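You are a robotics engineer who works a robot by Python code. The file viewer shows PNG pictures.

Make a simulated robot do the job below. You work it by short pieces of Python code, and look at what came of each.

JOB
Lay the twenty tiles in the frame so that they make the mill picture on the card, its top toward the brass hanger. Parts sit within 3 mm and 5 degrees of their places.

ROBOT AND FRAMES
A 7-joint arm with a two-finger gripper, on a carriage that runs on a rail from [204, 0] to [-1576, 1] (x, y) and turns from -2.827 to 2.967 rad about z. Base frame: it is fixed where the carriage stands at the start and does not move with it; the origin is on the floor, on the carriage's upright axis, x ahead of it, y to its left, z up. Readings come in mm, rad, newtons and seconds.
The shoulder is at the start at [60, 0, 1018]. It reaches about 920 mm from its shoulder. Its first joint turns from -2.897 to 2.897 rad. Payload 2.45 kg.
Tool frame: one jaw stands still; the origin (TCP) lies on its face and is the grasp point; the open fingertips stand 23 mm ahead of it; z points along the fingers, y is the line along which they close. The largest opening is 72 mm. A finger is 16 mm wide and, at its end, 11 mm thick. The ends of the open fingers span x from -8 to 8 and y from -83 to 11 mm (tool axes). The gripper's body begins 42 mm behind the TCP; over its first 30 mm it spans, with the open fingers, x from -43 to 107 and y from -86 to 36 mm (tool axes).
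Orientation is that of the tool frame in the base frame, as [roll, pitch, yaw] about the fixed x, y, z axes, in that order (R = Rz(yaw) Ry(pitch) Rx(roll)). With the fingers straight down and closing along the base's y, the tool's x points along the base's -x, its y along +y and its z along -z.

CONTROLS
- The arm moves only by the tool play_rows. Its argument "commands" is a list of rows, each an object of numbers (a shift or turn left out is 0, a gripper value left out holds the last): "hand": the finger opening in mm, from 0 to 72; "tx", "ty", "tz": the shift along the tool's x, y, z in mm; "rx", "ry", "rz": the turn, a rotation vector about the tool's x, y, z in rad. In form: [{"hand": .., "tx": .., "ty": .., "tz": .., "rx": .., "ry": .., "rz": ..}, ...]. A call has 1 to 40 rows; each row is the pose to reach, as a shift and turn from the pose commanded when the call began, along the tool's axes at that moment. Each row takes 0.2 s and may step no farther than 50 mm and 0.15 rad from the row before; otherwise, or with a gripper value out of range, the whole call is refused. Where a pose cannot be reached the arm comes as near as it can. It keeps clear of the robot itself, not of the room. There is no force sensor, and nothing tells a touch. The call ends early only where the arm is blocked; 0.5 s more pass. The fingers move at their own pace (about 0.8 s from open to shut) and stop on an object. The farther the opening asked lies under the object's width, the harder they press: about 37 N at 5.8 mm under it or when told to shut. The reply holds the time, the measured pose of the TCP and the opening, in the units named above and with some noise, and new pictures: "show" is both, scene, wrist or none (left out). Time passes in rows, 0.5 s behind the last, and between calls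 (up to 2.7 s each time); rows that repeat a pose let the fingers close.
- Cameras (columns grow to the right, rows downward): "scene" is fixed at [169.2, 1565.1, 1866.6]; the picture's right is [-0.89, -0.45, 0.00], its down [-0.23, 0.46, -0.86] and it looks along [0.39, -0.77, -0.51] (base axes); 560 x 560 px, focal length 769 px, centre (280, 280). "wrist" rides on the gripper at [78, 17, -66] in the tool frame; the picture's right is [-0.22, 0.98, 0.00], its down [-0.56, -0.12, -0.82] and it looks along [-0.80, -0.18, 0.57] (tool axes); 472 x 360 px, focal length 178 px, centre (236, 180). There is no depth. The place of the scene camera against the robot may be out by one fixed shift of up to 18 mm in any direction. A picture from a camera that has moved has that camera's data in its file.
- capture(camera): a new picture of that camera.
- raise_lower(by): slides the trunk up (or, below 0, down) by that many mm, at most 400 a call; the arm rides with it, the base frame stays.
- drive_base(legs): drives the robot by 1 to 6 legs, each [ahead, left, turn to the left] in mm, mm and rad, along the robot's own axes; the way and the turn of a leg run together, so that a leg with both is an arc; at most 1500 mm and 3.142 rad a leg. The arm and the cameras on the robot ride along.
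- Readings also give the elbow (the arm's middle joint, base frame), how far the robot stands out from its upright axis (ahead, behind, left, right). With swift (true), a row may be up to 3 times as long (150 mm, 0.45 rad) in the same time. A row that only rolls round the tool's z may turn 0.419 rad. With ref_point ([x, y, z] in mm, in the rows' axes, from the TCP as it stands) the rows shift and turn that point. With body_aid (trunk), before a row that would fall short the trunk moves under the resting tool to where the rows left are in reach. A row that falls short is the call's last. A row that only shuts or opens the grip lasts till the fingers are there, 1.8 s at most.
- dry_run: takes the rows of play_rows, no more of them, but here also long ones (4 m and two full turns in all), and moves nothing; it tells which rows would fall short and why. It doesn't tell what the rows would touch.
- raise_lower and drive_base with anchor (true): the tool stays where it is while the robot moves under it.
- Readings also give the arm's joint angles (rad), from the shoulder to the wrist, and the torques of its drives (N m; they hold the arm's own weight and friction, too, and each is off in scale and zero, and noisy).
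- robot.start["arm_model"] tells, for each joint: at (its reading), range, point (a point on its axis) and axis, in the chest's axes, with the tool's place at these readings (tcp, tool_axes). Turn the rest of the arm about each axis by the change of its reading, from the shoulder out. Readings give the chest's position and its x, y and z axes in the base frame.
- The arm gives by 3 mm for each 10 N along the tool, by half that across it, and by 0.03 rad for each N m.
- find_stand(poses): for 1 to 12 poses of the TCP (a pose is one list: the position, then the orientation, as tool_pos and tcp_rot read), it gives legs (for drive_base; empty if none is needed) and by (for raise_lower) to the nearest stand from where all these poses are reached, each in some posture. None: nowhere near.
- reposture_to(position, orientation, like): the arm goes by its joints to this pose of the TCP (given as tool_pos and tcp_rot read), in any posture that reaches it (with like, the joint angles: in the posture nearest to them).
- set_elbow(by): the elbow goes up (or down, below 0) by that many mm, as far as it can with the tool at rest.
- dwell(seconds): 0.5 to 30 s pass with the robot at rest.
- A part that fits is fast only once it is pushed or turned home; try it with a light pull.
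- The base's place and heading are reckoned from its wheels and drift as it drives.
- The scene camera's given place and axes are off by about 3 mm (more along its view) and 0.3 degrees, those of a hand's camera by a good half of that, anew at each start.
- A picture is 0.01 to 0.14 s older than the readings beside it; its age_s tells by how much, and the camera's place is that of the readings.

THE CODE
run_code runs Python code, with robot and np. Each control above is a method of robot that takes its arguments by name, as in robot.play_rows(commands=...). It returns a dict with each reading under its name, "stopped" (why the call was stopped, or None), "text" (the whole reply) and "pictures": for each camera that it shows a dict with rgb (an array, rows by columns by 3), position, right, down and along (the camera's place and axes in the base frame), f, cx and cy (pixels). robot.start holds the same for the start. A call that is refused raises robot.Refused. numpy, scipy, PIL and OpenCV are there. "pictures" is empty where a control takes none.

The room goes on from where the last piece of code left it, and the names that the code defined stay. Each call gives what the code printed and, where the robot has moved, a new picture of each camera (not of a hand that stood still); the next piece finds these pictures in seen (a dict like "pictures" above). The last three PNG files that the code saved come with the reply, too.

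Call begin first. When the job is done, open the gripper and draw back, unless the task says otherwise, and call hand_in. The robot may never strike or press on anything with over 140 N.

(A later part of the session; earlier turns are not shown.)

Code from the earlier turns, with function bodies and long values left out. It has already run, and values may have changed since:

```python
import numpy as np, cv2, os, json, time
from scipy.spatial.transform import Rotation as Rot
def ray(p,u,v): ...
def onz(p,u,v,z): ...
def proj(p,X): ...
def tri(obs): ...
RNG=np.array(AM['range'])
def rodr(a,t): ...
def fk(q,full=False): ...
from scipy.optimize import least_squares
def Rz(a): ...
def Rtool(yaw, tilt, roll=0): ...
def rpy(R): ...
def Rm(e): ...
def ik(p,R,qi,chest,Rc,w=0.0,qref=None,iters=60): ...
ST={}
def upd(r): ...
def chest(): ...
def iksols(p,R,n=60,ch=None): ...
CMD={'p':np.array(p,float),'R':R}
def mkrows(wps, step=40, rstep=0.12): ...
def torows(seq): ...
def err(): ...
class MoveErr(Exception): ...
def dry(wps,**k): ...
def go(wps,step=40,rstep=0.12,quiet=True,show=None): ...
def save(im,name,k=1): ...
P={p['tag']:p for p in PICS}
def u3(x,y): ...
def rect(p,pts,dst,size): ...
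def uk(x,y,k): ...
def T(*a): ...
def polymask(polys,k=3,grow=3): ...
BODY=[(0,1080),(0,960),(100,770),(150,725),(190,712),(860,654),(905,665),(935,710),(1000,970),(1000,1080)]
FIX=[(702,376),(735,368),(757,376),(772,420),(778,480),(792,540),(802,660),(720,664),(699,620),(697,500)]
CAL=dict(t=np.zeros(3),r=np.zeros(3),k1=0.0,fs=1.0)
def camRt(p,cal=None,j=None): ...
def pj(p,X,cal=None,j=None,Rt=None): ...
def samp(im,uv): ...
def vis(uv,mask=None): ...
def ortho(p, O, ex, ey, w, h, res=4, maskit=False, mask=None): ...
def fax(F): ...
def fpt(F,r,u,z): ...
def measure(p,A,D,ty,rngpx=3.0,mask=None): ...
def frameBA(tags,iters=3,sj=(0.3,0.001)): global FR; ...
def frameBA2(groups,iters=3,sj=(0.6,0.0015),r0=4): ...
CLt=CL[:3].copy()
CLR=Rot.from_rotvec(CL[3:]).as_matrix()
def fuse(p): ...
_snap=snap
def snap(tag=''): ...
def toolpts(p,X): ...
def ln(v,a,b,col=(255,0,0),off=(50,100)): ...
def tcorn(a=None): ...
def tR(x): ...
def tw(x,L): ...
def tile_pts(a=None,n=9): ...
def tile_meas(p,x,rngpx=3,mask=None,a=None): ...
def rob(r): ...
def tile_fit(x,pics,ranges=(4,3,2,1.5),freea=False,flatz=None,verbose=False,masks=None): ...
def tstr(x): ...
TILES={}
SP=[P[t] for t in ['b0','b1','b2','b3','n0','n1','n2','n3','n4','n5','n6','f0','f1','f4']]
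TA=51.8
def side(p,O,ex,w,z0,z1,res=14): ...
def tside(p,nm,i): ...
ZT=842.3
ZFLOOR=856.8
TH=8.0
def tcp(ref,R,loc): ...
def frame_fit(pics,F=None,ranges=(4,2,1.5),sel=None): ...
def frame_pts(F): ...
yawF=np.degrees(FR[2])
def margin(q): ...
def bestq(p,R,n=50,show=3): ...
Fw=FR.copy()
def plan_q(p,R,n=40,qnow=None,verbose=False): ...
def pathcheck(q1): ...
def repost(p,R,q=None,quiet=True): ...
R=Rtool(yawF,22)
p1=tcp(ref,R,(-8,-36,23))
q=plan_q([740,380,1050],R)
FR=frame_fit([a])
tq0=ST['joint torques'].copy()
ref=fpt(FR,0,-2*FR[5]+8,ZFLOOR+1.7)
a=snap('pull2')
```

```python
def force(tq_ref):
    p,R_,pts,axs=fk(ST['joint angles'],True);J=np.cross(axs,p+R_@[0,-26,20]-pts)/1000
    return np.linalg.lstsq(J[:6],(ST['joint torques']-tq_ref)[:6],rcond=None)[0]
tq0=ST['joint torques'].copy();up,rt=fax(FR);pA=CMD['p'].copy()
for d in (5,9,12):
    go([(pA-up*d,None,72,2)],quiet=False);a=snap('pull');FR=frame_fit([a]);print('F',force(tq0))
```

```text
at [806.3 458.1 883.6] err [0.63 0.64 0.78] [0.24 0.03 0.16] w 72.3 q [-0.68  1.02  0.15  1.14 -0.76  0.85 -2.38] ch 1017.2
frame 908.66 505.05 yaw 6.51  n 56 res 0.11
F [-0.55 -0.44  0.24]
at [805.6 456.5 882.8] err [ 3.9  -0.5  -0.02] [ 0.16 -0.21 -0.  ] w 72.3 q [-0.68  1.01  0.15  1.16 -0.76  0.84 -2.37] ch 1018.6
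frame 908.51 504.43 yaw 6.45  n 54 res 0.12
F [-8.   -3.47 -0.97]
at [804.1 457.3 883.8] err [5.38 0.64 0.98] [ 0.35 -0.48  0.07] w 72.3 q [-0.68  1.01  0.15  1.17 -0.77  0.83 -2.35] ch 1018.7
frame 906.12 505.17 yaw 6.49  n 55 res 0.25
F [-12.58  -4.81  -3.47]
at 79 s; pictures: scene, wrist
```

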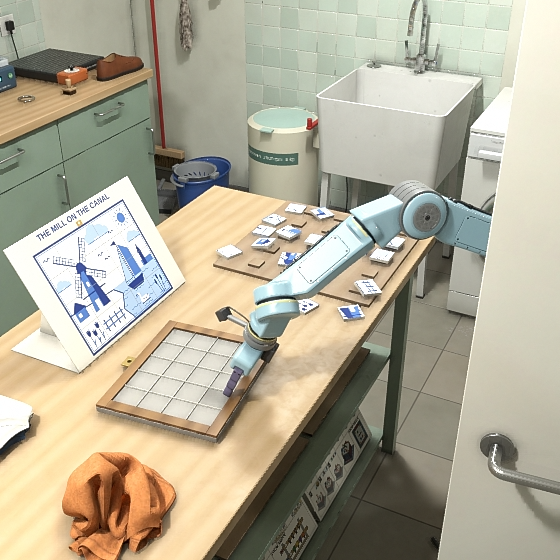

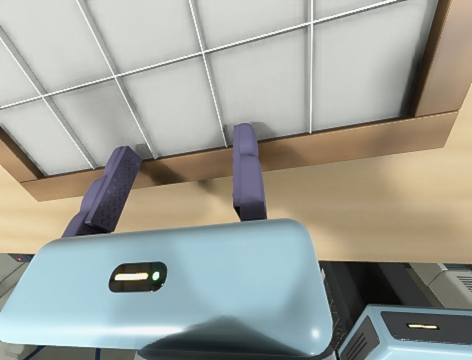

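```python
TOL=[6,3]
def go(wps,step=40,rstep=0.12,quiet=True,tol=(6,3)):
    seq=mkrows(wps,step,rstep)
    while seq:
        part,seq=seq[:40],seq[40:]
        r=upd(robot.play_rows(commands=torows(part)))
        CMD['p'],CMD['R']=part[-1][0].copy(),part[-1][1].copy()
        ep,er=err()
        if r.get('stopped') or np.linalg.norm(ep)>tol[0] or np.linalg.norm(er)>tol[1]:
            print(r['text']);print('err',ep,er)
            raise MoveErr('move off')
    if not quiet:print('at',ST['tool_pos'],'err',ep,er,'w',ST['width'],'q',ST['joint angles'],'ch',ST['chest position'][2])
    return r
def fuse(p,usecmd=True):
    if 'raw' not in p: p['raw']=(np.array(p['position']).copy(),np.stack([p['right'],p['down'],p['along']],1))
    o,Rc=p['raw'];U,_,Vt=np.linalg.svd(Rc);Rc=U@Vt
    Rt1=Rc@CLR.T;Rt=Rot.from_matrix([Rt1,p['tR'],p['cR']]).mean(weights=[1,1,0.12*usecmd]).as_matrix()
    t=(o-Rt@CLt+p['tp'])/2
    if usecmd and np.linalg.norm(t-p['cp'])<2.8: t=(2*t+p['cp'])/3
    p['ft'],p['fR']=t,Rt
    Rc=Rt@CLR;p['position']=t+Rt@CLt;p['right'],p['down'],p['along']=Rc.T
    return p
def snap(tag='',usecmd=True):
    p=fuse(_snap(tag),usecmd);P[tag]=p;return p
for d in (15,18,21,24):
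    go([(pA-up*d,None,72,1.5)],quiet=False,tol=(16,3));a=snap('pull',False);FR=frame_fit([a],ranges=(6,3,1.5));F_=force(tq0);print('F',F_)
    if np.linalg.norm(F_)>33:break
```

```text
at [801.5 455.8 884.9] err [ 5.76 -0.52  2.08] [ 0.39 -0.82  0.01] w 72.3 q [-0.69  1.    0.14  1.19 -0.77  0.82 -2.34] ch 1018.7
frame 907.07 504.12 yaw 6.43  n 54 res 0.18
F [-14.81  -4.34  -4.59]
at [799.1 455.9 885.3] err [ 6.34 -0.08  2.48] [ 0.4  -0.94 -0.11] w 72.3 q [-0.69  0.99  0.14  1.2  -0.77  0.81 -2.33] ch 1018.6
frame 904.29 504.41 yaw 6.27  n 56 res 0.02
F [-14.8   -3.95  -5.07]
at [796.  455.5 887.4] err [ 6.22 -0.13  4.58] [ 0.46 -0.99 -0.03] w 72.3 q [-0.69  0.99  0.14  1.21 -0.77  0.8  -2.32] ch 1018.7
frame 902.21 503.90 yaw 6.12  n 57 res 0.03
F [-17.07  -3.54  -7.86]
at [788.7 456.  886.8] err [1.9  0.71 3.98] [ 0.18 -0.38  0.17] w 72.3 q [-0.7   0.98  0.14  1.23 -0.77  0.81 -2.32] ch 1018.8
frame 902.34 504.49 yaw 6.10  n 50 res 0.17
F [ -1.95   2.02 -10.3 ]
at 82 s; pictures: scene, wrist
```

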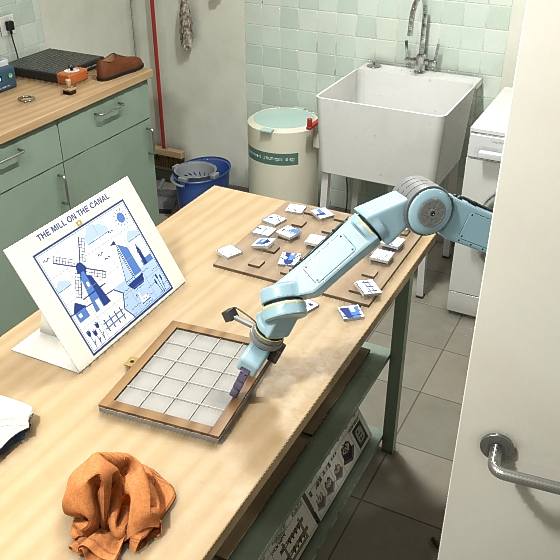

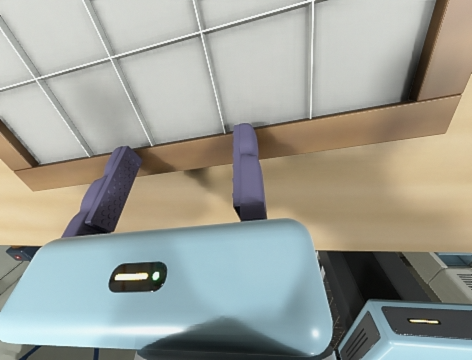

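```python
go([(CMD['p']+[3,0,15],None,72,5),(CMD['p']+[0,0,90],None,72)],quiet=False)
a=snap('x');FR=frame_fit([a]);
yawF=np.degrees(FR[2]);R=Rtool(yawF+90,0)
ref=fpt(FR,112,-2*FR[5]+2.5,ZFLOOR+1.2)
pg=tcp(ref,R,(0,0,23))
go([([760,370,1030],None,40)])
q=plan_q(pg+[-20,0,140],R);print(q,pathcheck(q))
repost(pg+[-20,0,140],R,q,quiet=False)
go([(pg+[0,0,25],R,40)],quiet=False)
```

```text
at [787.2 457.5 972.4] err [ 0.4   2.21 -0.42] [0.24 0.08 0.04] w 72.3 q [-0.68  0.87  0.18  1.17 -0.76  1.   -2.46] ch 1018.8
frame 902.49 503.47 yaw 6.03  n 79 res 0.12
[-0.62  0.84  0.02  1.02 -0.46  1.52  1.65] (np.float64(983.3381169953608), np.float64(886.8057548482968))
repost [ 787.6  380.6 1022.7] err [-0.03 -0.22  1.7 ] [ 0.24 -0.07  0.05] q [-0.63  0.84 -0.02  1.02 -0.42  1.51  1.64] path zmin 983 xmax 887
at [807.7 381.8 907.1] err [0.07 0.98 1.1 ] [0.11 0.05 0.05] w 40.2 q [-0.61  1.   -0.02  1.05 -0.34  1.28  1.7 ] ch 1019.7
at 93 s; pictures: scene, wrist
```

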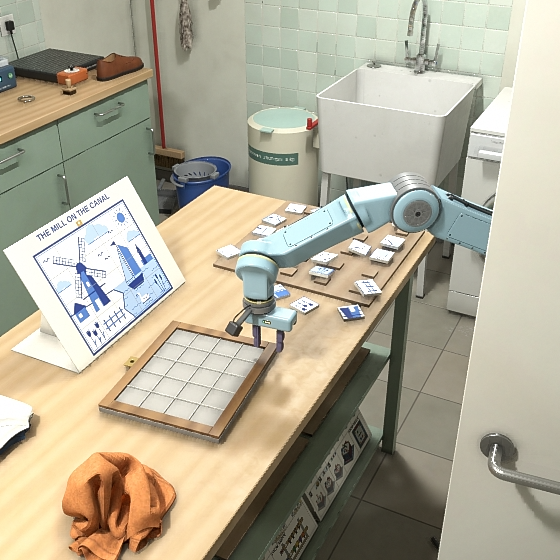

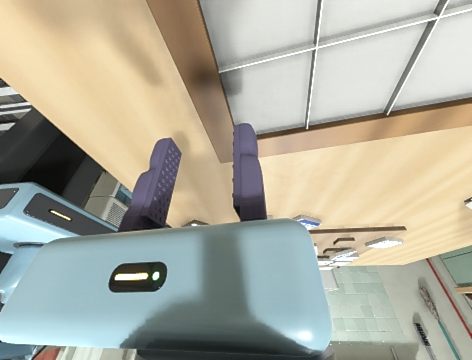

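```python
MASK0=polymask([BODY,FIX])
def camtool():
    Rc=CLR@Rot.from_rotvec(CAL['r']).as_matrix();return Rc,CLt+CLR@CAL['t']
DUM=dict(f=178.4,cx=236.,cy=180.)
def pjt(X): return pj(DUM,X,Rt=camtool())
def maskw(w,grow=2):
    pts=[(x,-w-y,z) for x in (-8.5,8.5) for y,z in ((0,23),(10,23),(13,0),(17,-20),(20,-42),(0,-42))]
    m=np.zeros((360,472),np.uint8);cv2.fillConvexPoly(m,cv2.convexHull(np.round(pjt(np.array(pts,float))).astype(np.int32)),1)
    return MASK0|(cv2.dilate(m,np.ones((2*grow+1,2*grow+1),np.uint8))>0)
def snap(tag='',usecmd=True):
    p=fuse(_snap(tag),usecmd);p['mask']=maskw(p['w']);P[tag]=p;return p
a=snap('x');frame_fit([a])
up,rt=fax(FR)
go([(pg,R,40,6),(pg-up*2,R,40,2)],quiet=False);tq0=ST['joint torques'].copy()
go([(None,None,0)],quiet=False);print(force(tq0))
a=snap('x',False);FR=frame_fit([a])
dirn=np.array([810,390,0])-[FR[0],FR[1],0];L=np.linalg.norm(dirn);dirn/=L;print(L,dirn)
pA=CMD['p'].copy()
go([(pA+dirn*20,None,0,2.5)],quiet=False,tol=(14,4));print(force(tq0))
a=snap('x',False);F=FR.copy();F[:2]+=(a['ft']-pA)[:2];FR=frame_fit([a],F,ranges=(6,3,1.5))
v=a['rgb'].copy();v[a['mask']]//=2;save(v,'a.png',2)
```

```text
frame 903.11 502.08 yaw 5.33  n 27 res 0.48
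at [805.7 382.  881. ] err [0.06 1.39 0.  ] [0.11 0.05 0.05] w 40.2 q [-0.6   1.03  0.01  1.08 -0.34  1.21  1.74] ch 1019.5
at [805.6 382.  881. ] err [-0.04  1.39  0.  ] [0.11 0.05 0.05] w 21.6 q [-0.6   1.03  0.01  1.08 -0.34  1.21  1.74] ch 1019.5
[ 0.11 -0.18 -0.08]
frame 902.74 504.68 yaw 6.00  n 30 res 0.12
147.48169040156228 [-0.63 -0.78  0.  ]
at [795.2 367.4 880.2] err [ 2.14  2.35 -0.8 ] [ 0.54 -0.21  0.22] w 21.6 q [-0.59  0.98  0.01  1.2  -0.31  1.13  1.76] ch 1017.9
[ -9.02 -10.06  -0.93]
frame 890.75 491.39 yaw 6.35  n 30 res 0.16
at 98 s; pictures: scene, wrist, a.png
```

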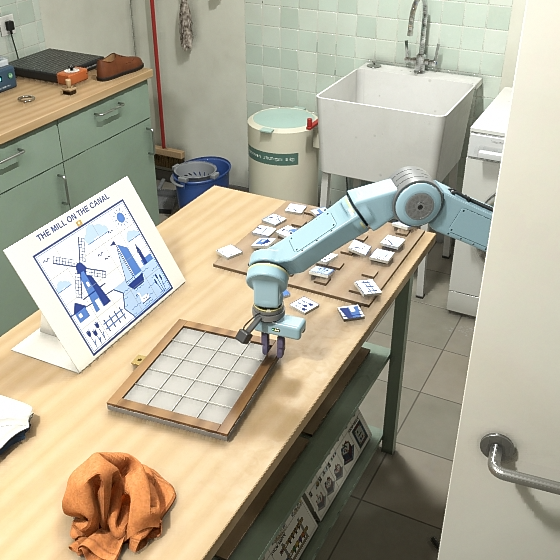

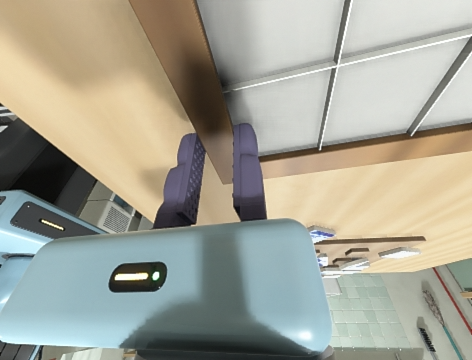

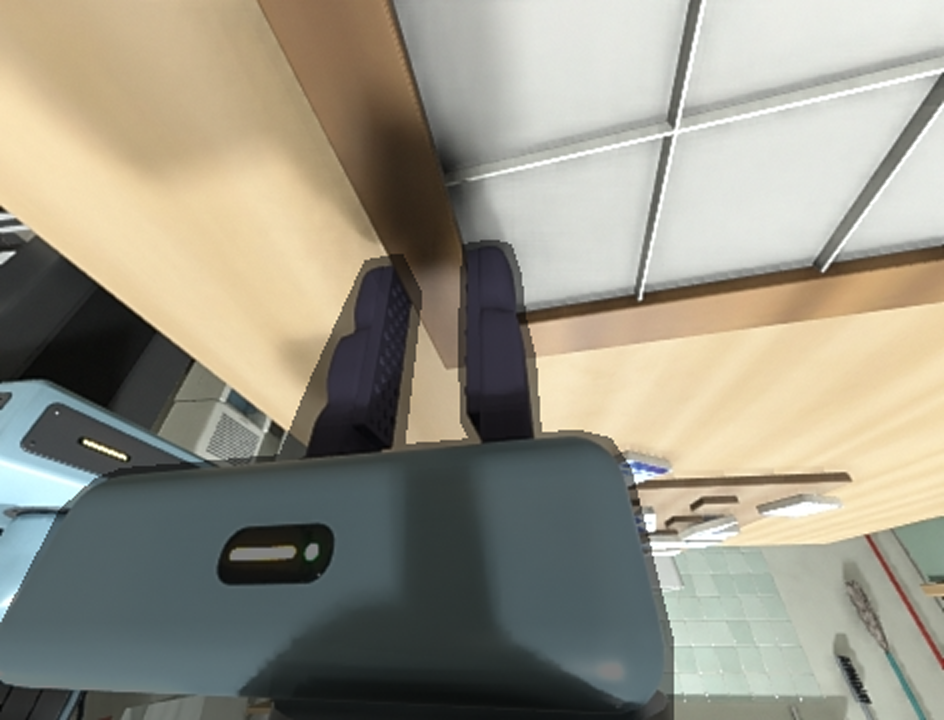

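```python
for i in range(3):
    rem=np.array([812,390,0])-[FR[0],FR[1],0];L=np.linalg.norm(rem);stp=rem if i==2 else rem/(3-i)
    t0_=a['ft'].copy();go([(CMD['p']+stp,None,0,4)],quiet=False,tol=(14,4));print(force(tq0))
    a=snap('x',False);F=FR.copy();F[:2]+=(a['ft']-t0_)[:2];FR=frame_fit([a],F,ranges=(8,4,2,1.5))
go([(CMD['p']-dirn*3,None,0,3),(None,None,40),(None,None,40)],quiet=False)
up,rt=fax(FR)
go([(CMD['p']+up*1.5,None,40,3),(CMD['p']+up*1.5+[0,0,20],None,40,8),(CMD['p']+[20,0,150],None,72)],quiet=False)
```

```text
at [767.7 334.9 882. ] err [0.88 3.64 1.  ] [ 0.62 -0.37  0.11] w 21.6 q [-0.57  0.88  0.01  1.41 -0.27  0.98  1.79] ch 1018.0
[-7.66 -9.36 -5.11]
frame 864.32 459.34 yaw 6.23  n 32 res 0.12
at [741.6 301.2 880.9] err [ 0.95  4.61 -0.1 ] [ 0.62 -0.43  0.28] w 21.6 q [-0.54  0.8   0.02  1.6  -0.23  0.85  1.8 ] ch 1018.0
[ -7.93 -10.43  -8.97]
frame 838.44 425.49 yaw 6.33  n 31 res 0.12
at [715.9 264.  880.8] err [ 1.69  2.9  -0.2 ] [ 0.51 -0.44  0.28] w 21.6 q [-0.5   0.72  0.04  1.77 -0.22  0.74  1.81] ch 1017.6
[ -6.51 -10.12 -13.31]
frame 811.58 389.45 yaw 6.40  n 31 res 0.12
at [716.3 263.1 879.4] err [ 0.2  -0.33 -1.6 ] [-0.15 -0.22 -0.12] w 39.7 q [-0.51  0.73  0.02  1.76 -0.23  0.76  1.82] ch 1017.6
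at [ 736.2  264.1 1030.8] err [ 0.1   0.67 -0.2 ] [-0.15 -0.22 -0.12] w 71.9 q [-0.5   0.55  0.    1.55 -0.34  1.22  1.64] ch 1017.6
at 109 s; pictures: scene, wrist
```

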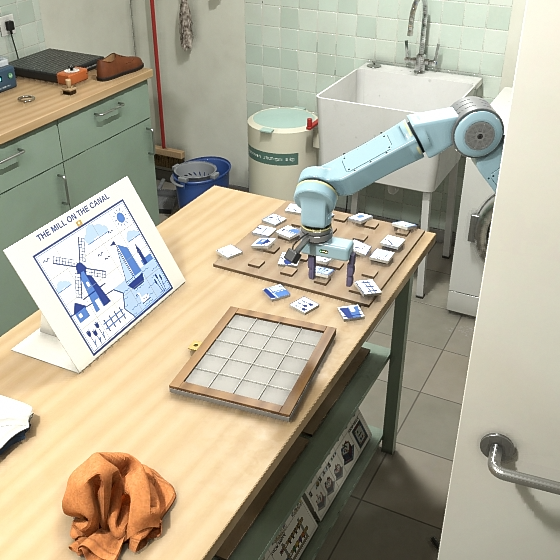

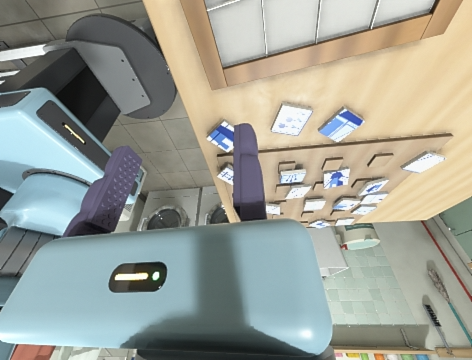

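```python
def mosaic(pics,O,w,h,res,z):
    best=None
    a_=(np.arange(int(w*res))+.5)/res-w/2;b_=(np.arange(int(h*res))+.5)/res-h/2
    Y=O[1]-a_[None,:]+0*b_[:,None];X=O[0]-b_[:,None]+0*a_[None,:]
    for p in pics:
        im,m=ortho(p,[O[0],O[1],z],[0,-1,0],[-1,0,0],w,h,res,True,p.get('mask'));o=camRt(p)[1]
        sc=np.where(m,np.hypot(X-o[0],Y-o[1])+0.8*(o[2]-z),1e9)
        if best is None:best=[im.copy(),sc]
        else:
            k_=sc<best[1];best[0][k_]=im[k_];best[1][k_]=sc[k_]
    return best[0]
def grid(v,O,w,h,res,st=50):
    for x in range(int(np.ceil((O[0]-h/2)/st)*st),int(O[0]+h/2),st):
        y=int((O[0]+h/2-x)*res);cv2.line(v,(0,y),(14,y),(255,0,0),1);cv2.putText(v,str(x),(16,y+5),0,.45,(255,0,0),1)
    for y_ in range(int(np.ceil((O[1]-w/2)/st)*st),int(O[1]+w/2),st):
        x=int((O[1]+w/2-y_)*res);cv2.line(v,(x,0),(x,14),(255,0,0),1);cv2.putText(v,str(y_),(x-14,28),0,.45,(255,0,0),1)
    return v
v=mosaic(SP[:11],(900,-150),500,500,2.5,859.5);save(grid(v,(900,-150),500,500,2.5),'a.png')
```

```text
at 109 s; pictures: a.png
```

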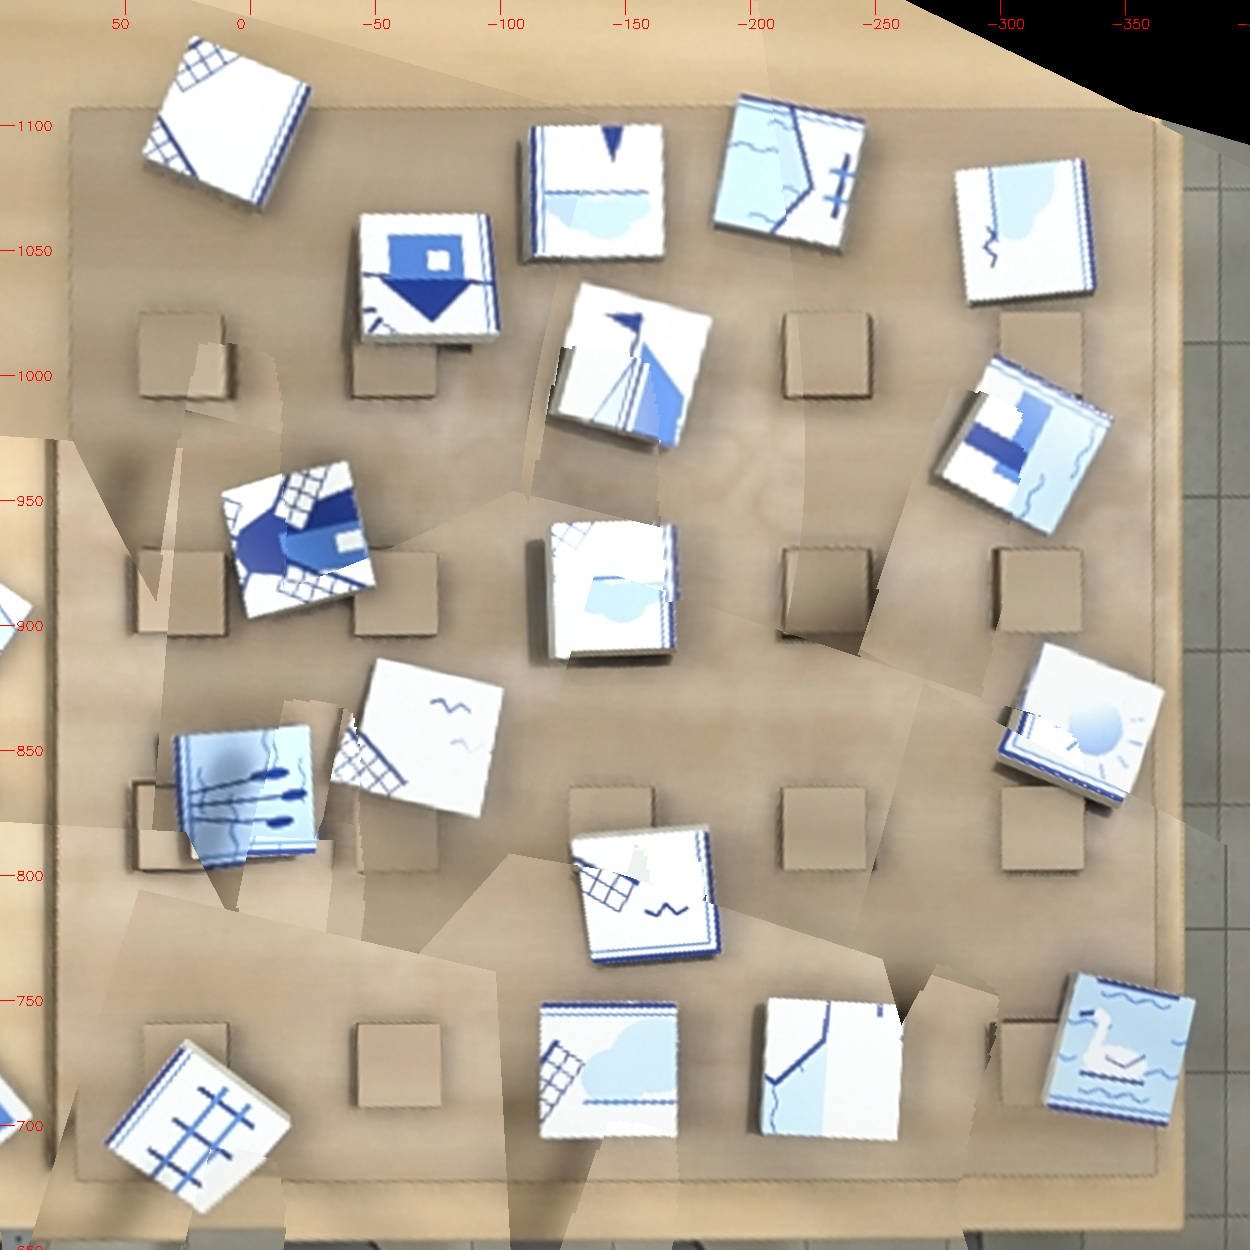

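```python
ZB=851.5;ZP=860.0
PADS=[(x,y) for x in (724,819,913.5,1008.5) for y in (26.5,-59,-145,-231,-317)]
PLACED={}
def boxes(skip=(),frame=True):
    B=[('table',np.array([1020,300,ZT-20]),np.eye(3),np.array([370,680,20])),('board',np.array([894.5,-146,ZB-5]),np.eye(3),np.array([218,220,5]))]
    B+=[('pad',np.array([x,y,ZP-5]),np.eye(3),np.array([17,17,5])) for x,y in PADS]
    for nm,x in TILES.items():
        if nm not in skip:B.append((nm,tw(x,[0,0,-4])[0],tR(x),np.array([26,26,4])))
    if frame:B.append(('frame',np.array([FR[0],FR[1],FR[3]-10]),Rz(FR[2]),np.array([131.5,159,10])))
    return B
def gpts(w):
    f=[(x,y*t,z) for x in (-8,-4,0,4,8) for y in (0,.5,1) for z,t in ((23,11),(20,11.5),(16,12.5),(10,13.5),(0,14),(-15,17))]
    f=np.array(f,float);m=f*[1,-1,1]-[0,w,0]
    b=np.array([(x,y,z) for x in (-43,-20,30,107) for y in np.linspace(-86,36,9) for z in (-42,-72)]+[(-55,y,z) for y in (-40,0,40) for z in (-90,-130,-180)],float)
    return np.vstack([f,m]),b
def clear(p,R,w,skip=(),B=None):
    out=[]
    for pts in gpts(w):
        W=pts@R.T+p;best=(1e9,'')
        for nm,c,Rb,hs in (B or boxes(skip)):
            d=np.abs((W-c)@Rb)-hs;sd=(np.linalg.norm(np.maximum(d,0),axis=1)+np.minimum(d.max(1),0)).min()
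            if sd<best[0]:best=(round(float(sd),1),nm)
        out.append(best)
    return out
def grasp_pose(x,k,tilt,h=4.0,s_=0.0,g=2.0):
    Rh=tR(x)@Rz(k*np.pi/2);R=Rh@Rtool(0,tilt);th=np.radians(abs(tilt))
    off=min(8,(h/np.tan(max(th,1e-3))-h*np.tan(th))/3)*(1 if tilt>=0 else -1)
    ref=x[:3]+Rh@np.array([s_-off,-(TA/2+g),-h])
    return tcp(ref,R,(-8 if tilt>=0 else 8,0,23)),R
def wristd(p,R):
    c,Rc=chest();return np.linalg.norm(p-R[:,2]*181.6-(c+[60,0,0]))
def travel(p,R,hand=None,z=1010,quiet=True):
    # up, posture change if needed, over to p
    p=np.array(p,float)
    q=plan_q(p,R);c,Rc=chest();qn=ST['joint angles']
    # can we get there by straight rows in the present branch?
    seq=mkrows([(p,R,None)]);qq=qn.copy();ok=True
    for pp,RR,_ in seq:
        qq,e=ik(pp,RR,qq,c,Rc,iters=15)
        if e>0.5 or margin(qq)<0.12 and margin(qq)<margin(qn)-0.02:ok=False;break
    if ok and abs(qq[2])<0.6 and np.minimum(qq-RNG[:,0],RNG[:,1]-qq)[[4,6]].min()>0.25:
        return go([(p,R,hand)],quiet=quiet)
    for lift in (0,40,80,120):
        ph=p+[0,0,lift];qh=plan_q(ph,R) if lift else q
        if qh is not None and pathcheck(qh)[0]>905 and pathcheck(qh)[1]<1135:
            repost(ph,R,qh,quiet=quiet);return go([(p,R,hand)],quiet=quiet)
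    if CMD['p'][2]<1040:
        cp=CMD['p'].copy();d=cp-[260,0,cp[2]];cp=cp-d/np.linalg.norm(d)*40+[0,0,50];go([(cp,None,None)]);return travel(p,R,hand,quiet=quiet)
    raise MoveErr('no travel')
for nm in ['21','30','23']:
    TILES[nm][2]=ZT+TH;TILES[nm][3:5]=0
    p,R=grasp_pose(TILES[nm],0,20);print(nm,p,clear(p,R,62,[nm]),wristd(p,R),plan_q(p,R))
p,R=grasp_pose(TILES['21'],0,20)
travel(p+[0,0,90],R,62,quiet=False);go([(p+[0,0,22],R,62)],quiet=False)
a=snap('h21');x,info=tile_fit(TILES['21'],[a],(4,2,1.5),freea=True,flatz=ZT+TH);print(tstr(TILES['21']));print(tstr(x),info)
def overlay(p,xs=(),name='a.png',k=4,box=(60,20,330,230),F=None,extra=()):
    x0,y0,x1,y1=box;v=cv2.resize(p['rgb'][y0:y1,x0:x1],None,fx=k,fy=k,interpolation=cv2.INTER_CUBIC)
    def dot(X,col):
        for u in pj(p,X):
            if abs(u).max()<3000:cv2.circle(v,tuple(np.round((u-[x0,y0]+.5)*k-.5).astype(int).tolist()),1 if k<4 else 2,col,-1)
    for x in xs: dot(tw(x,np.vstack([tile_pts()[0],tcorn()])),(255,0,0))
    if F is not None: dot(frame_pts(F)[0],(0,170,0))
    for X in extra: dot(X,(255,0,255))
    if name:save(v,name)
    return v
overlay(a,[x]);
```

```text
21 [725.35 136.37 870.65] [(4.0, 'table'), (28.3, '31')] 514.5135158364076 [-0.21  0.74 -0.05  1.81  0.2   0.96  0.42]
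30 [827.05 168.57 870.65] [(4.0, 'table'), (43.9, 'board')] 644.5732371643004 [-0.25  1.   -0.04  1.22 -0.2   1.47  0.01]
23 [880.63 139.65 870.65] [(4.0, 'table'), (45.3, 'frame')] 683.5734268423179 [-0.26  1.11  0.04  0.96 -0.74  1.62 -1.07]
at [726.2 136.8 961.9] err [0.85 0.43 1.25] [-0.05 -0.3  -0.05] w 61.6 q [ 0.05  0.61  0.33  1.77 -0.15  1.11  0.69] ch 1018.1
at [724.2 137.6 892.9] err [-1.15  1.23  0.25] [ 0.04 -0.22 -0.05] w 61.6 q [ 0.04  0.72  0.3   1.81 -0.1   0.93  0.72] ch 1018.2
xyz   701.9   120.9  850.3  up   130.6  tilt   0.0 toward      0
xyz   703.1   119.7  850.3  up   130.1  tilt   0.0 toward     31 {'n': 26, 'views': 1, 'res': 0.11, 'a': 51.89}
at 111 s; pictures: scene, wrist, a.png
```

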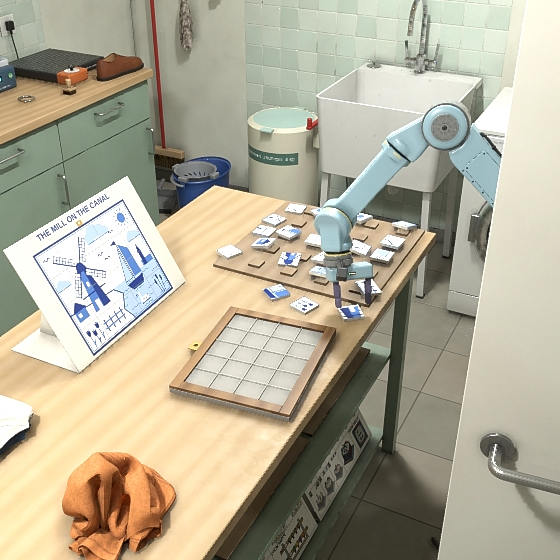

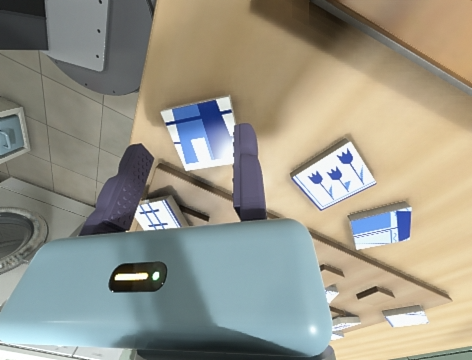

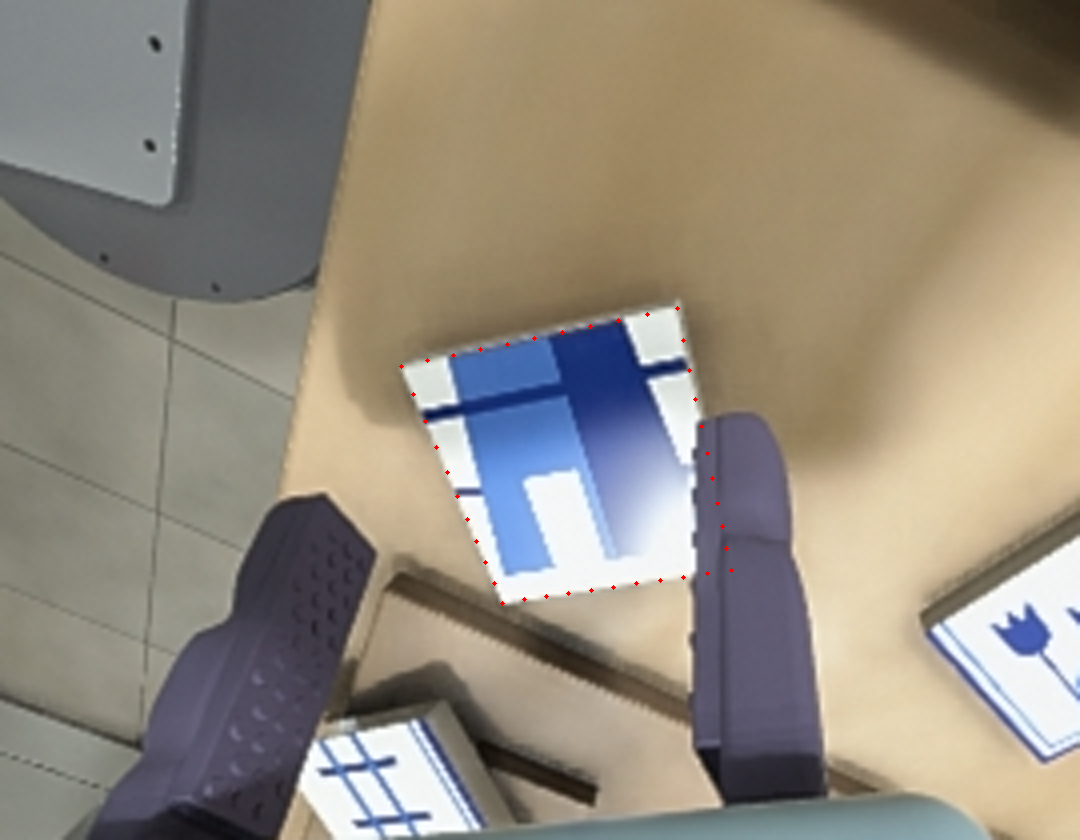

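```python
x=(x+TILES['21'])/2;TILES['21']=x
p,R=grasp_pose(x,0,20)
go([(p,R,62,8)],quiet=False);a=snap('g21a')
def rel(p,x):
    # tile pose in the tool frame, as seen in picture p
    Rc,o=camRt(p);Rct,oct=camtool();Rw=Rc@Rct.T;tw_=o-Rw@oct
    return Rw.T@(x[:3]-tw_),Rw.T@tR(x)
def relinfo(t,Rr,tilt):
    Rh=Rtool(0,tilt)@Rr;e=np.degrees(Rot.from_matrix(Rh).as_euler('xyz'))
    low=np.array([-8,0,23.]);l0=Rr.T@(low-t);l1=Rr.T@(low-[0,TA,0]-t)
    return 'fixed corner in tile %s moving %s rpy %s'%(l0,l1,e)
xa,info=tile_fit(x,[a],(3,2,1.5));print(tstr(xa),info,relinfo(*rel(a,xa),20))
xb,info=tile_fit(x,[a],(3,2,1.5),flatz=ZT+TH,freea=True);print(tstr(xb),info,relinfo(*rel(a,xb),20))
go([(None,None,47)],quiet=False);b=snap('g21b')
xb,info=tile_fit(xb,[b],(4,2,1.5));print(tstr(xb),info,relinfo(*rel(b,xb),20))
go([(p+[0,0,12],R,47,6),(p+[0,0,45],R,47,20)],quiet=False);c_=snap('g21c')
xc=xb.copy();xc[:3]+=c_['ft']-b['ft'];xc,info=tile_fit(xc,[c_],(4,2,1.5));print(tstr(xc),info,relinfo(*rel(c_,xc),20))
bx=(120,70,280,190)
save(np.hstack([overlay(a,[xa],None,3,bx),overlay(b,[xb],None,3,bx),overlay(c_,[xc],None,3,bx)]),'a.png')
```

```text
at [725.3 136.2 870.1] err [-0.74  0.53 -0.55] [-0.03 -0.14  0.27] w 61.6 q [ 0.03  0.77  0.3   1.81 -0.09  0.89  0.72] ch 1018.1
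xyz   702.0   120.0  850.2  up   130.2  tilt   0.1 toward     12 {'n': 26, 'views': 1, 'res': 0.02, 'a': 51.8} fixed corner in tile [ -2.62 -28.99  -3.84] moving [-2.94 22.81 -4.  ] rpy [ 0.17 -0.19 -0.36]
xyz   702.0   120.0  850.3  up   130.3  tilt   0.0 toward    -17 {'n': 26, 'views': 1, 'res': 0.1, 'a': 51.78} fixed corner in tile [ -2.66 -28.97  -3.98] moving [-2.95 22.83 -4.03] rpy [ 0.06 -0.13 -0.32]
at [725.3 136.1 870.1] err [-0.74  0.43 -0.55] [-0.03 -0.14 -0.31] w 51.1 q [ 0.03  0.77  0.29  1.81 -0.08  0.88  0.72] ch 1018.1
xyz   704.5   121.5  849.9  up   130.3  tilt   0.8 toward     37 {'n': 22, 'views': 1, 'res': 0.05, 'a': 51.8} fixed corner in tile [ -2.49 -25.84  -3.11] moving [-2.3  25.96 -3.89] rpy [ 0.86 -0.19  0.21]
at [726.6 136.5 914.5] err [ 0.56  0.83 -1.15] [-0.03 -0.14 -0.31] w 51.1 q [ 0.04  0.68  0.3   1.8  -0.1   0.99  0.7 ] ch 1018.1
xyz   705.2   121.3  893.5  up   130.0  tilt   1.7 toward     68 {'n': 23, 'views': 1, 'res': 0.11, 'a': 51.8} fixed corner in tile [ -2.15 -25.95  -2.19] moving [-2.22 25.83 -3.59] rpy [ 1.55  0.68 -0.07]
at 115 s; pictures: scene, wrist, a.png
```

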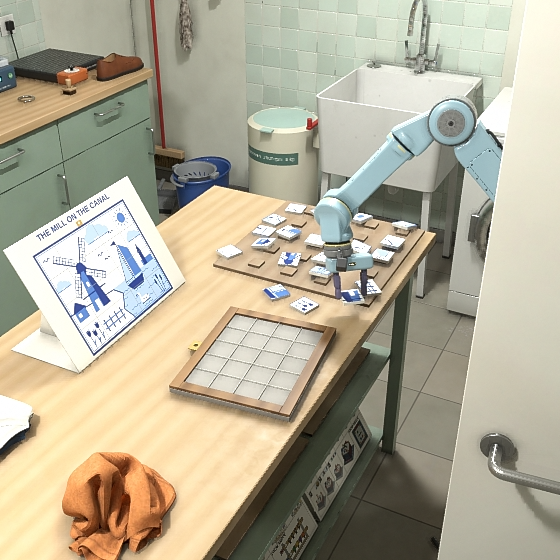

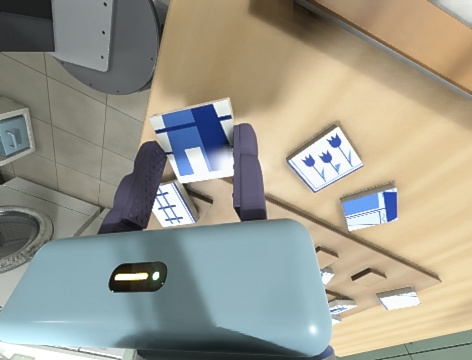

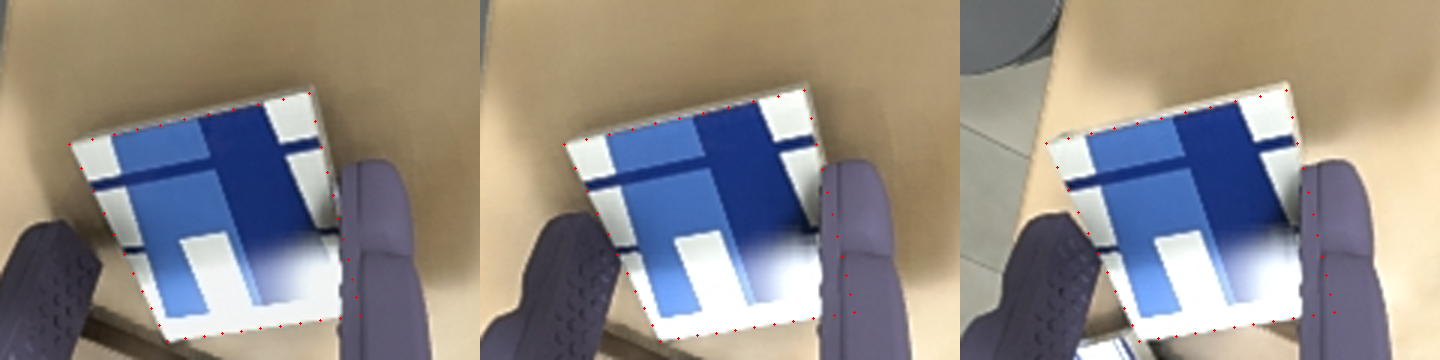

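```python
def slip(p1,p2,x1):
    # pixel motion of the tile's face between two pictures
    m=np.zeros((360,472),np.uint8);cv2.fillConvexPoly(m,np.round(pj(p1,tw(x1,tcorn(49)))).astype(np.int32),1);m[p1['mask']]=0
    g=[cv2.GaussianBlur(q['rgb'][...,0].astype(np.float32),(0,0),0.7) for q in (p1,p2)]
    g=[a-cv2.GaussianBlur(a,(0,0),3) for a in g]
    W=np.eye(2,3,dtype=np.float32)
    try: cc,W=cv2.findTransformECC(g[0],g[1],W,cv2.MOTION_EUCLIDEAN,(3,60,1e-5),m,1)
    except Exception as e: return None
    c=pj(p1,x1[:3])[0];return np.r_[W@np.r_[c,1]-c,np.degrees(np.arctan2(W[1,0],W[0,0])),cc]
print(slip(b,c_,xb),slip(a,b,xa))
def toolof(p):
    Rc,o=camRt(p);Rct,oct=camtool();Rw=Rc@Rct.T;return o-Rw@oct,Rw
def xfrom(t,Rw):
    n=Rw[:,2];ax=np.cross([0,0,1],n);s_=np.linalg.norm(ax);rv=ax/s_*np.arctan2(s_,n[2]) if s_>1e-9 else np.zeros(3)
    M=Rot.from_rotvec(rv).as_matrix().T@Rw;return np.r_[t,rv[:2],np.arctan2(M[1,0],M[0,0])]
def held_x(p,H):
    t,Rw=toolof(p);return xfrom(t+Rw@H['t'],Rw@H['R'])
def H_from(v,k,tilt):
    # v: s (corner along heading), y, depth, roll,pitch,yaw of tile against the nominal hold
    Rh=Rtool(0,tilt).T@Rot.from_euler('xyz',v[3:6]).as_matrix()
    low=np.array([-8. if tilt>=0 else 8.,0,23]);t=low-Rh@np.array([v[0],-(TA/2+v[1]),-v[2]])
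    return dict(t=t,R=Rh@Rz(-k*np.pi/2),v=np.array(v,float),k=k,tilt=tilt)
def H_of(p,x,k,tilt):
    t,Rr=rel(p,x);Rh=Rr@Rz(k*np.pi/2);low=np.array([-8. if tilt>=0 else 8.,0,23]);l=Rh.T@(low-t)
    e=Rot.from_matrix(Rtool(0,tilt)@Rh).as_euler('xyz');return H_from([l[0],-l[1]-TA/2,-l[2],*e],k,tilt)
def held_fit(pics,H,sig=(1.5,0.25,0.4,0.012,0.015,0.005),ranges=(3,2,1.5)):
    v0=H['v'].copy();v0[1]=-0.1;v0[5]=0;v=v0.copy();k,tilt=H['k'],H['tilt']
    for rg in ranges:
        M=[tile_meas(p,held_x(p,H_from(v,k,tilt)),rg,p['mask']) for p in pics];Rt=camtool();L=tile_pts()[0]
        def f(v,det=False):
            h=H_from(v,k,tilt);A=L@h['R'].T+h['t']
            rr=np.concatenate([((pj(DUM,A[i],Rt=Rt)-m)*n).sum(1) for i,m,n in M if len(i)]+[np.zeros(0)])
            return rr if det else np.r_[rob(rr/0.5)*0.8,(v-v0)/sig]
        v=least_squares(f,v,x_scale=sig,max_nfev=15).x
    rr=f(v,True);h=H_from(v,k,tilt);h['info']='s %.2f y %.2f depth %.2f rpy %s n %d res %.2f'%(*v[:3],np.degrees(v[3:]),len(rr),np.median(abs(rr)) if len(rr) else 9);return h
H0=H_of(a,xa,0,20);print(H0['v'])
print(held_fit([b],H0)['info']);print(held_fit([c_],H0)['info']);H=held_fit([b,c_],H0);print(H['info'])
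def cell(nm,F=None):
    F=FR if F is None else F
    return np.r_[fpt(F,(int(nm[1])-2)*F[5],(1.5-int(nm[0]))*F[5],ZFLOOR+TH),0,0,F[2]]
def pose_for(x,H):
    R=tR(x)@H['R'].T;return x[:3]-R@H['t'],R
go([(CMD['p']+[0,0,70],None,47)])
pp,RR=pose_for(cell('21'),H);print(pp,wristd(pp,RR),plan_q(pp,RR))
travel(pp+[0,0,100],RR,47,quiet=False);go([(pp+[0,0,25],RR,47)],quiet=False)
d_=snap('p21a');print(slip(c_,d_,xc));frame_fit([d_]);overlay(d_,[held_x(d_,H)],F=FR,k=3,box=(0,0,472,250));
```

```text
[ 0.04 -0.   -0.03  0.99] [ 4.66 -0.41 -0.18  0.96]
[-2.62  3.09  3.84  0.   -0.   -0.01]
s -2.53 y -0.11 depth 3.78 rpy [ 0.25 -0.45  0.05] n 21 res 0.12
s -2.45 y -0.14 depth 3.71 rpy [ 0.09 -0.11 -0.01] n 23 res 0.14
s -2.50 y -0.14 depth 3.69 rpy [ 0.2  -0.28  0.05] n 45 res 0.15
[778.36 415.09 885.46] 614.3201551143048 [-0.72  0.9   0.02  1.38 -0.56  0.71 -2.42]
repost [779.3 415.9 984.9] err [ 0.94  0.81 -0.56] [ 0.22  0.21 -0.15] q [-0.53  0.8   0.36  1.3  -0.89  1.02 -2.41] path zmin 936 xmax 908
at [779.4 415.8 984.8] err [ 1.04  0.71 -0.66] [ 0.22  0.21 -0.15] w 51.1 q [-0.53  0.8   0.36  1.3  -0.89  1.02 -2.41] ch 1017.6
at [778.8 415.  910. ] err [ 0.44 -0.09 -0.46] [ 0.22  0.15 -0.15] w 51.1 q [-0.55  0.89  0.32  1.37 -0.92  0.85 -2.27] ch 1017.6
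[0.03 0.11 0.06 0.88]
frame 811.08 388.93 yaw 6.57  n 81 res 0.13
at 122 s; pictures: scene, wrist, a.png
```

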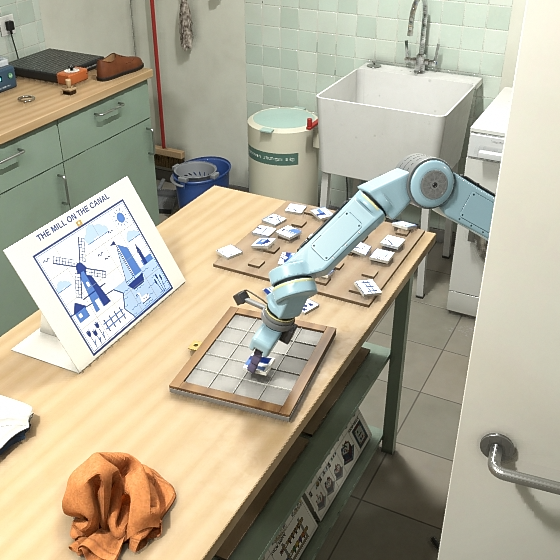

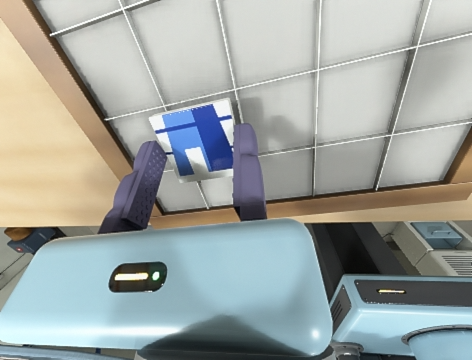

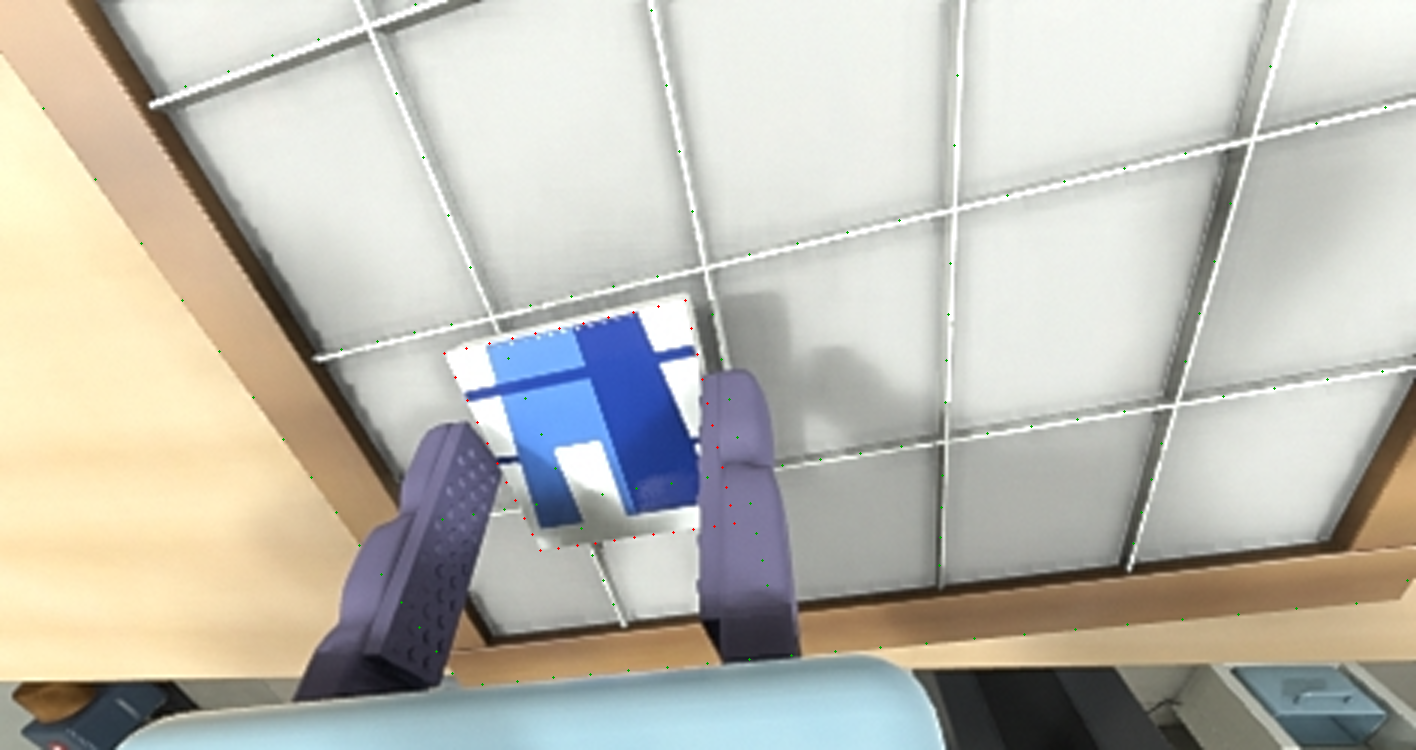

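```python
FR=frame_fit([d_])
def ribsel():
    sel=np.ones(204,bool);k_=0
    for i in range(1,5):
        for r_ in range(4):
            row=3-r_
            if '%d%d'%(row,i-1) in PLACED or '%d%d'%(row,i) in PLACED: sel[k_:k_+4]=False
            k_+=4
    for i in range(1,4):
        for c in range(5):
            if '%d%d'%(4-i,c) in PLACED or '%d%d'%(3-i,c) in PLACED: sel[k_:k_+4]=False
            k_+=4
    return sel
def heldmask(p,H):
    C=np.vstack([tcorn(TA+2),tcorn(TA+2)-[0,0,TH]])@H['R'].T+H['t'];m=np.zeros((360,472),np.uint8)
    cv2.fillConvexPoly(m,cv2.convexHull(np.round(pjt(C)).astype(np.int32)),1);return p['mask']|(cv2.dilate(m,np.ones((3,3),np.uint8))>0)
def cam_fit(p,H=None,ranges=(3,1.5,1.25),sj=(0.8,0.0015)):
    mask=p['mask'] if H is None else heldmask(p,H);A,D,ty=frame_pts(FR);sel=ribsel();j=np.zeros(6);sg=np.r_[[sj[0]]*3,[sj[1]]*3]
    for rg in ranges:
        p['j']=j;i,m,n=measure(p,A,D,ty,rg,mask);k_=sel[i];i,m,n=i[k_],m[k_],n[k_]
        def f(j,det=False):
            rr=((pj(p,A[i],j=j)-m)*n).sum(1)
            return rr if det else np.r_[rob(rr/(0.3*rg))*np.where(ty[i]==0,1.3,1),j/sg]
        j=least_squares(f,j,x_scale=sg,max_nfev=15).x
    p['j']=j;rr=f(j,True);return 'j %s %s n %d/%d res %.2f'%(j[:3],np.degrees(j[3:]),(ty[i]==0).sum(),(ty[i]==1).sum(),np.median(abs(rr)))
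def inframe(x,nm):
    c=cell(nm);up,rt=fax(FR);d=x[:3]-c[:3];Rr=tR(c).T@tR(x)
    return np.r_[d@up,d@rt,d[2],np.degrees(Rot.from_matrix(Rr).as_euler('xyz'))]
pp,RR=pose_for(cell('21'),H)
go([(pp+[0,0,7],RR,47,8)],quiet=False)
for it in range(3):
    a=snap('p');print(cam_fit(a,H));e=inframe(held_x(a,H),'21');print('tile off (up,right,z,r,p,y)',e, 'true-cmd',toolof(a)[0]-CMD['p'])
    up,rt=fax(FR);corr=-(e[0]*up+e[1]*rt+np.array([0,0,e[2]-7]));x=held_x(a,H)
    dR=Rz(-np.radians(e[5]));go([(x[:3]+corr+dR@(CMD['p']-x[:3]),dR@CMD['R'],47)],quiet=False)
a=snap('p');print(cam_fit(a,H));e=inframe(held_x(a,H),'21');print(e)
```

```text
frame 811.08 388.93 yaw 6.57  n 81 res 0.13
at [777.3 413.9 892.3] err [-0.48 -0.57 -0.16] [-0.2  -0.07  0.15] w 51.1 q [-0.56  0.92  0.31  1.38 -0.93  0.82 -2.24] ch 1017.6
j [-0.64 -0.35  0.01] [ 0.02 -0.05 -0.01] n 58/14 res 0.01
tile off (up,right,z,r,p,y) [-0.87  0.07  6.89 -0.2  -0.09  0.14] true-cmd [-0.83 -0.1  -0.02]
at [777.8 415.  893.5] err [-0.77  0.36  0.94] [-0.2  -0.07  0.29] w 51.1 q [-0.56  0.92  0.31  1.37 -0.93  0.82 -2.24] ch 1017.6
j [-1.36 -0.83 -0.3 ] [-0.01 -0.09  0.01] n 55/14 res 0.10
tile off (up,right,z,r,p,y) [-0.29  0.2   6.84 -0.18 -0.09  0.14] true-cmd [-1.03 -0.34 -0.19]
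at [777.9 415.6 892.3] err [-0.88  0.73 -0.42] [-0.25 -0.13 -0.28] w 51.1 q [-0.56  0.92  0.3   1.37 -0.93  0.83 -2.24] ch 1017.6
j [-0.86 -1.24 -0.35] [ 0.05 -0.01  0.18] n 55/14 res 0.07
tile off (up,right,z,r,p,y) [ 0.11  0.15  6.97 -0.21 -0.1  -0.28] true-cmd [-1.04 -0.46 -0.2 ]
at [778.1 415.4 892.2] err [-0.67  0.39 -0.55] [ 0.12  0.03 -0.02] w 51.1 q [-0.55  0.92  0.31  1.37 -0.93  0.82 -2.24] ch 1017.6
j [-0.93 -0.39  0.4 ] [-0.01 -0.    0.05] n 53/14 res 0.01
[-0.14 -0.4   7.22  0.03  0.   -0.02]
at 125 s; pictures: scene, wrist
```

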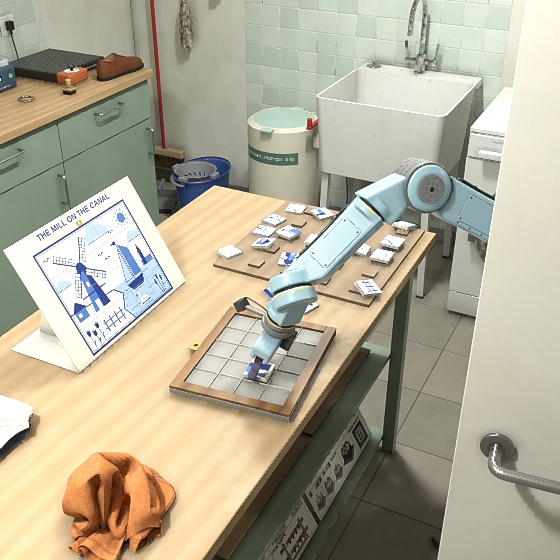

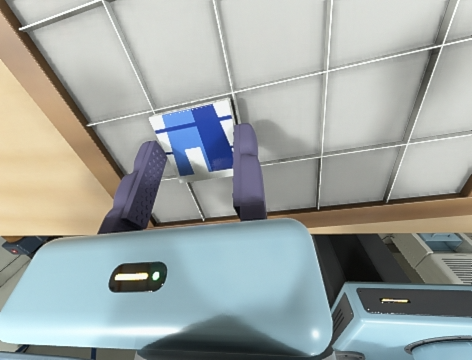

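```python
go([(CMD['p']+0.14*up+0.35*rt+[0,0,0.7-7.22],None,47,3)],quiet=False)
a=snap('p');print(cam_fit(a,H));print(inframe(held_x(a,H),'21'),slip(d_,a,held_x(d_,H)))
go([(None,None,57)],quiet=False);b=snap('p2');print(slip(a,b,held_x(a,H)))
go([(CMD['p']+rt*1.0+[0,0,3],None,57,3),(CMD['p']+rt*1+[0,0,30],None,57,15),(CMD['p']-up*25+rt*8+[0,0,40],None,72,20)],quiet=False)
PLACED['21']=cell('21');TILES['21']=cell('21')
c_=snap('p3');print(cam_fit(c_))
save(np.hstack([overlay(q,[cell('21')],None,3,bx) for q in (a,b)]+[overlay(c_,[cell('21')],None,3,(120,40,280,160))]),'a.png')
save(np.hstack([cv2.resize(q['rgb'][y0:y0+120,120:280],None,fx=3,fy=3,interpolation=cv2.INTER_CUBIC) for q,y0 in ((a,70),(b,70),(c_,40))]),'b.png')
```

```text
at [778.5 416.1 885.6] err [-0.45  1.42 -0.63] [ 0.12  0.03 -0.02] w 51.1 q [-0.56  0.93  0.31  1.38 -0.93  0.81 -2.23] ch 1017.6
j [-0.5  -1.29  0.52] [-0.02 -0.04  0.03] n 54/14 res 0.06
[ 0.57  0.07  0.91  0.03 -0.02 -0.05] [-0.    0.02  0.02  0.99]
at [778.5 416.  885.5] err [-0.45  1.32 -0.73] [ 0.12  0.03 -0.02] w 56.9 q [-0.56  0.93  0.31  1.38 -0.93  0.81 -2.23] ch 1017.6
[-0.62  0.06 -0.09  0.97]
at [754.  405.2 926. ] err [-1.03  1.33 -0.23] [ 0.12  0.03 -0.02] w 72.0 q [-0.56  0.81  0.3   1.48 -0.89  0.81 -2.24] ch 1018.5
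j [ 0.33 -1.27  0.05] [-0.02 -0.01  0.05] n 51/27 res 0.02
at 128 s; pictures: scene, wrist, a.png, b.png
```

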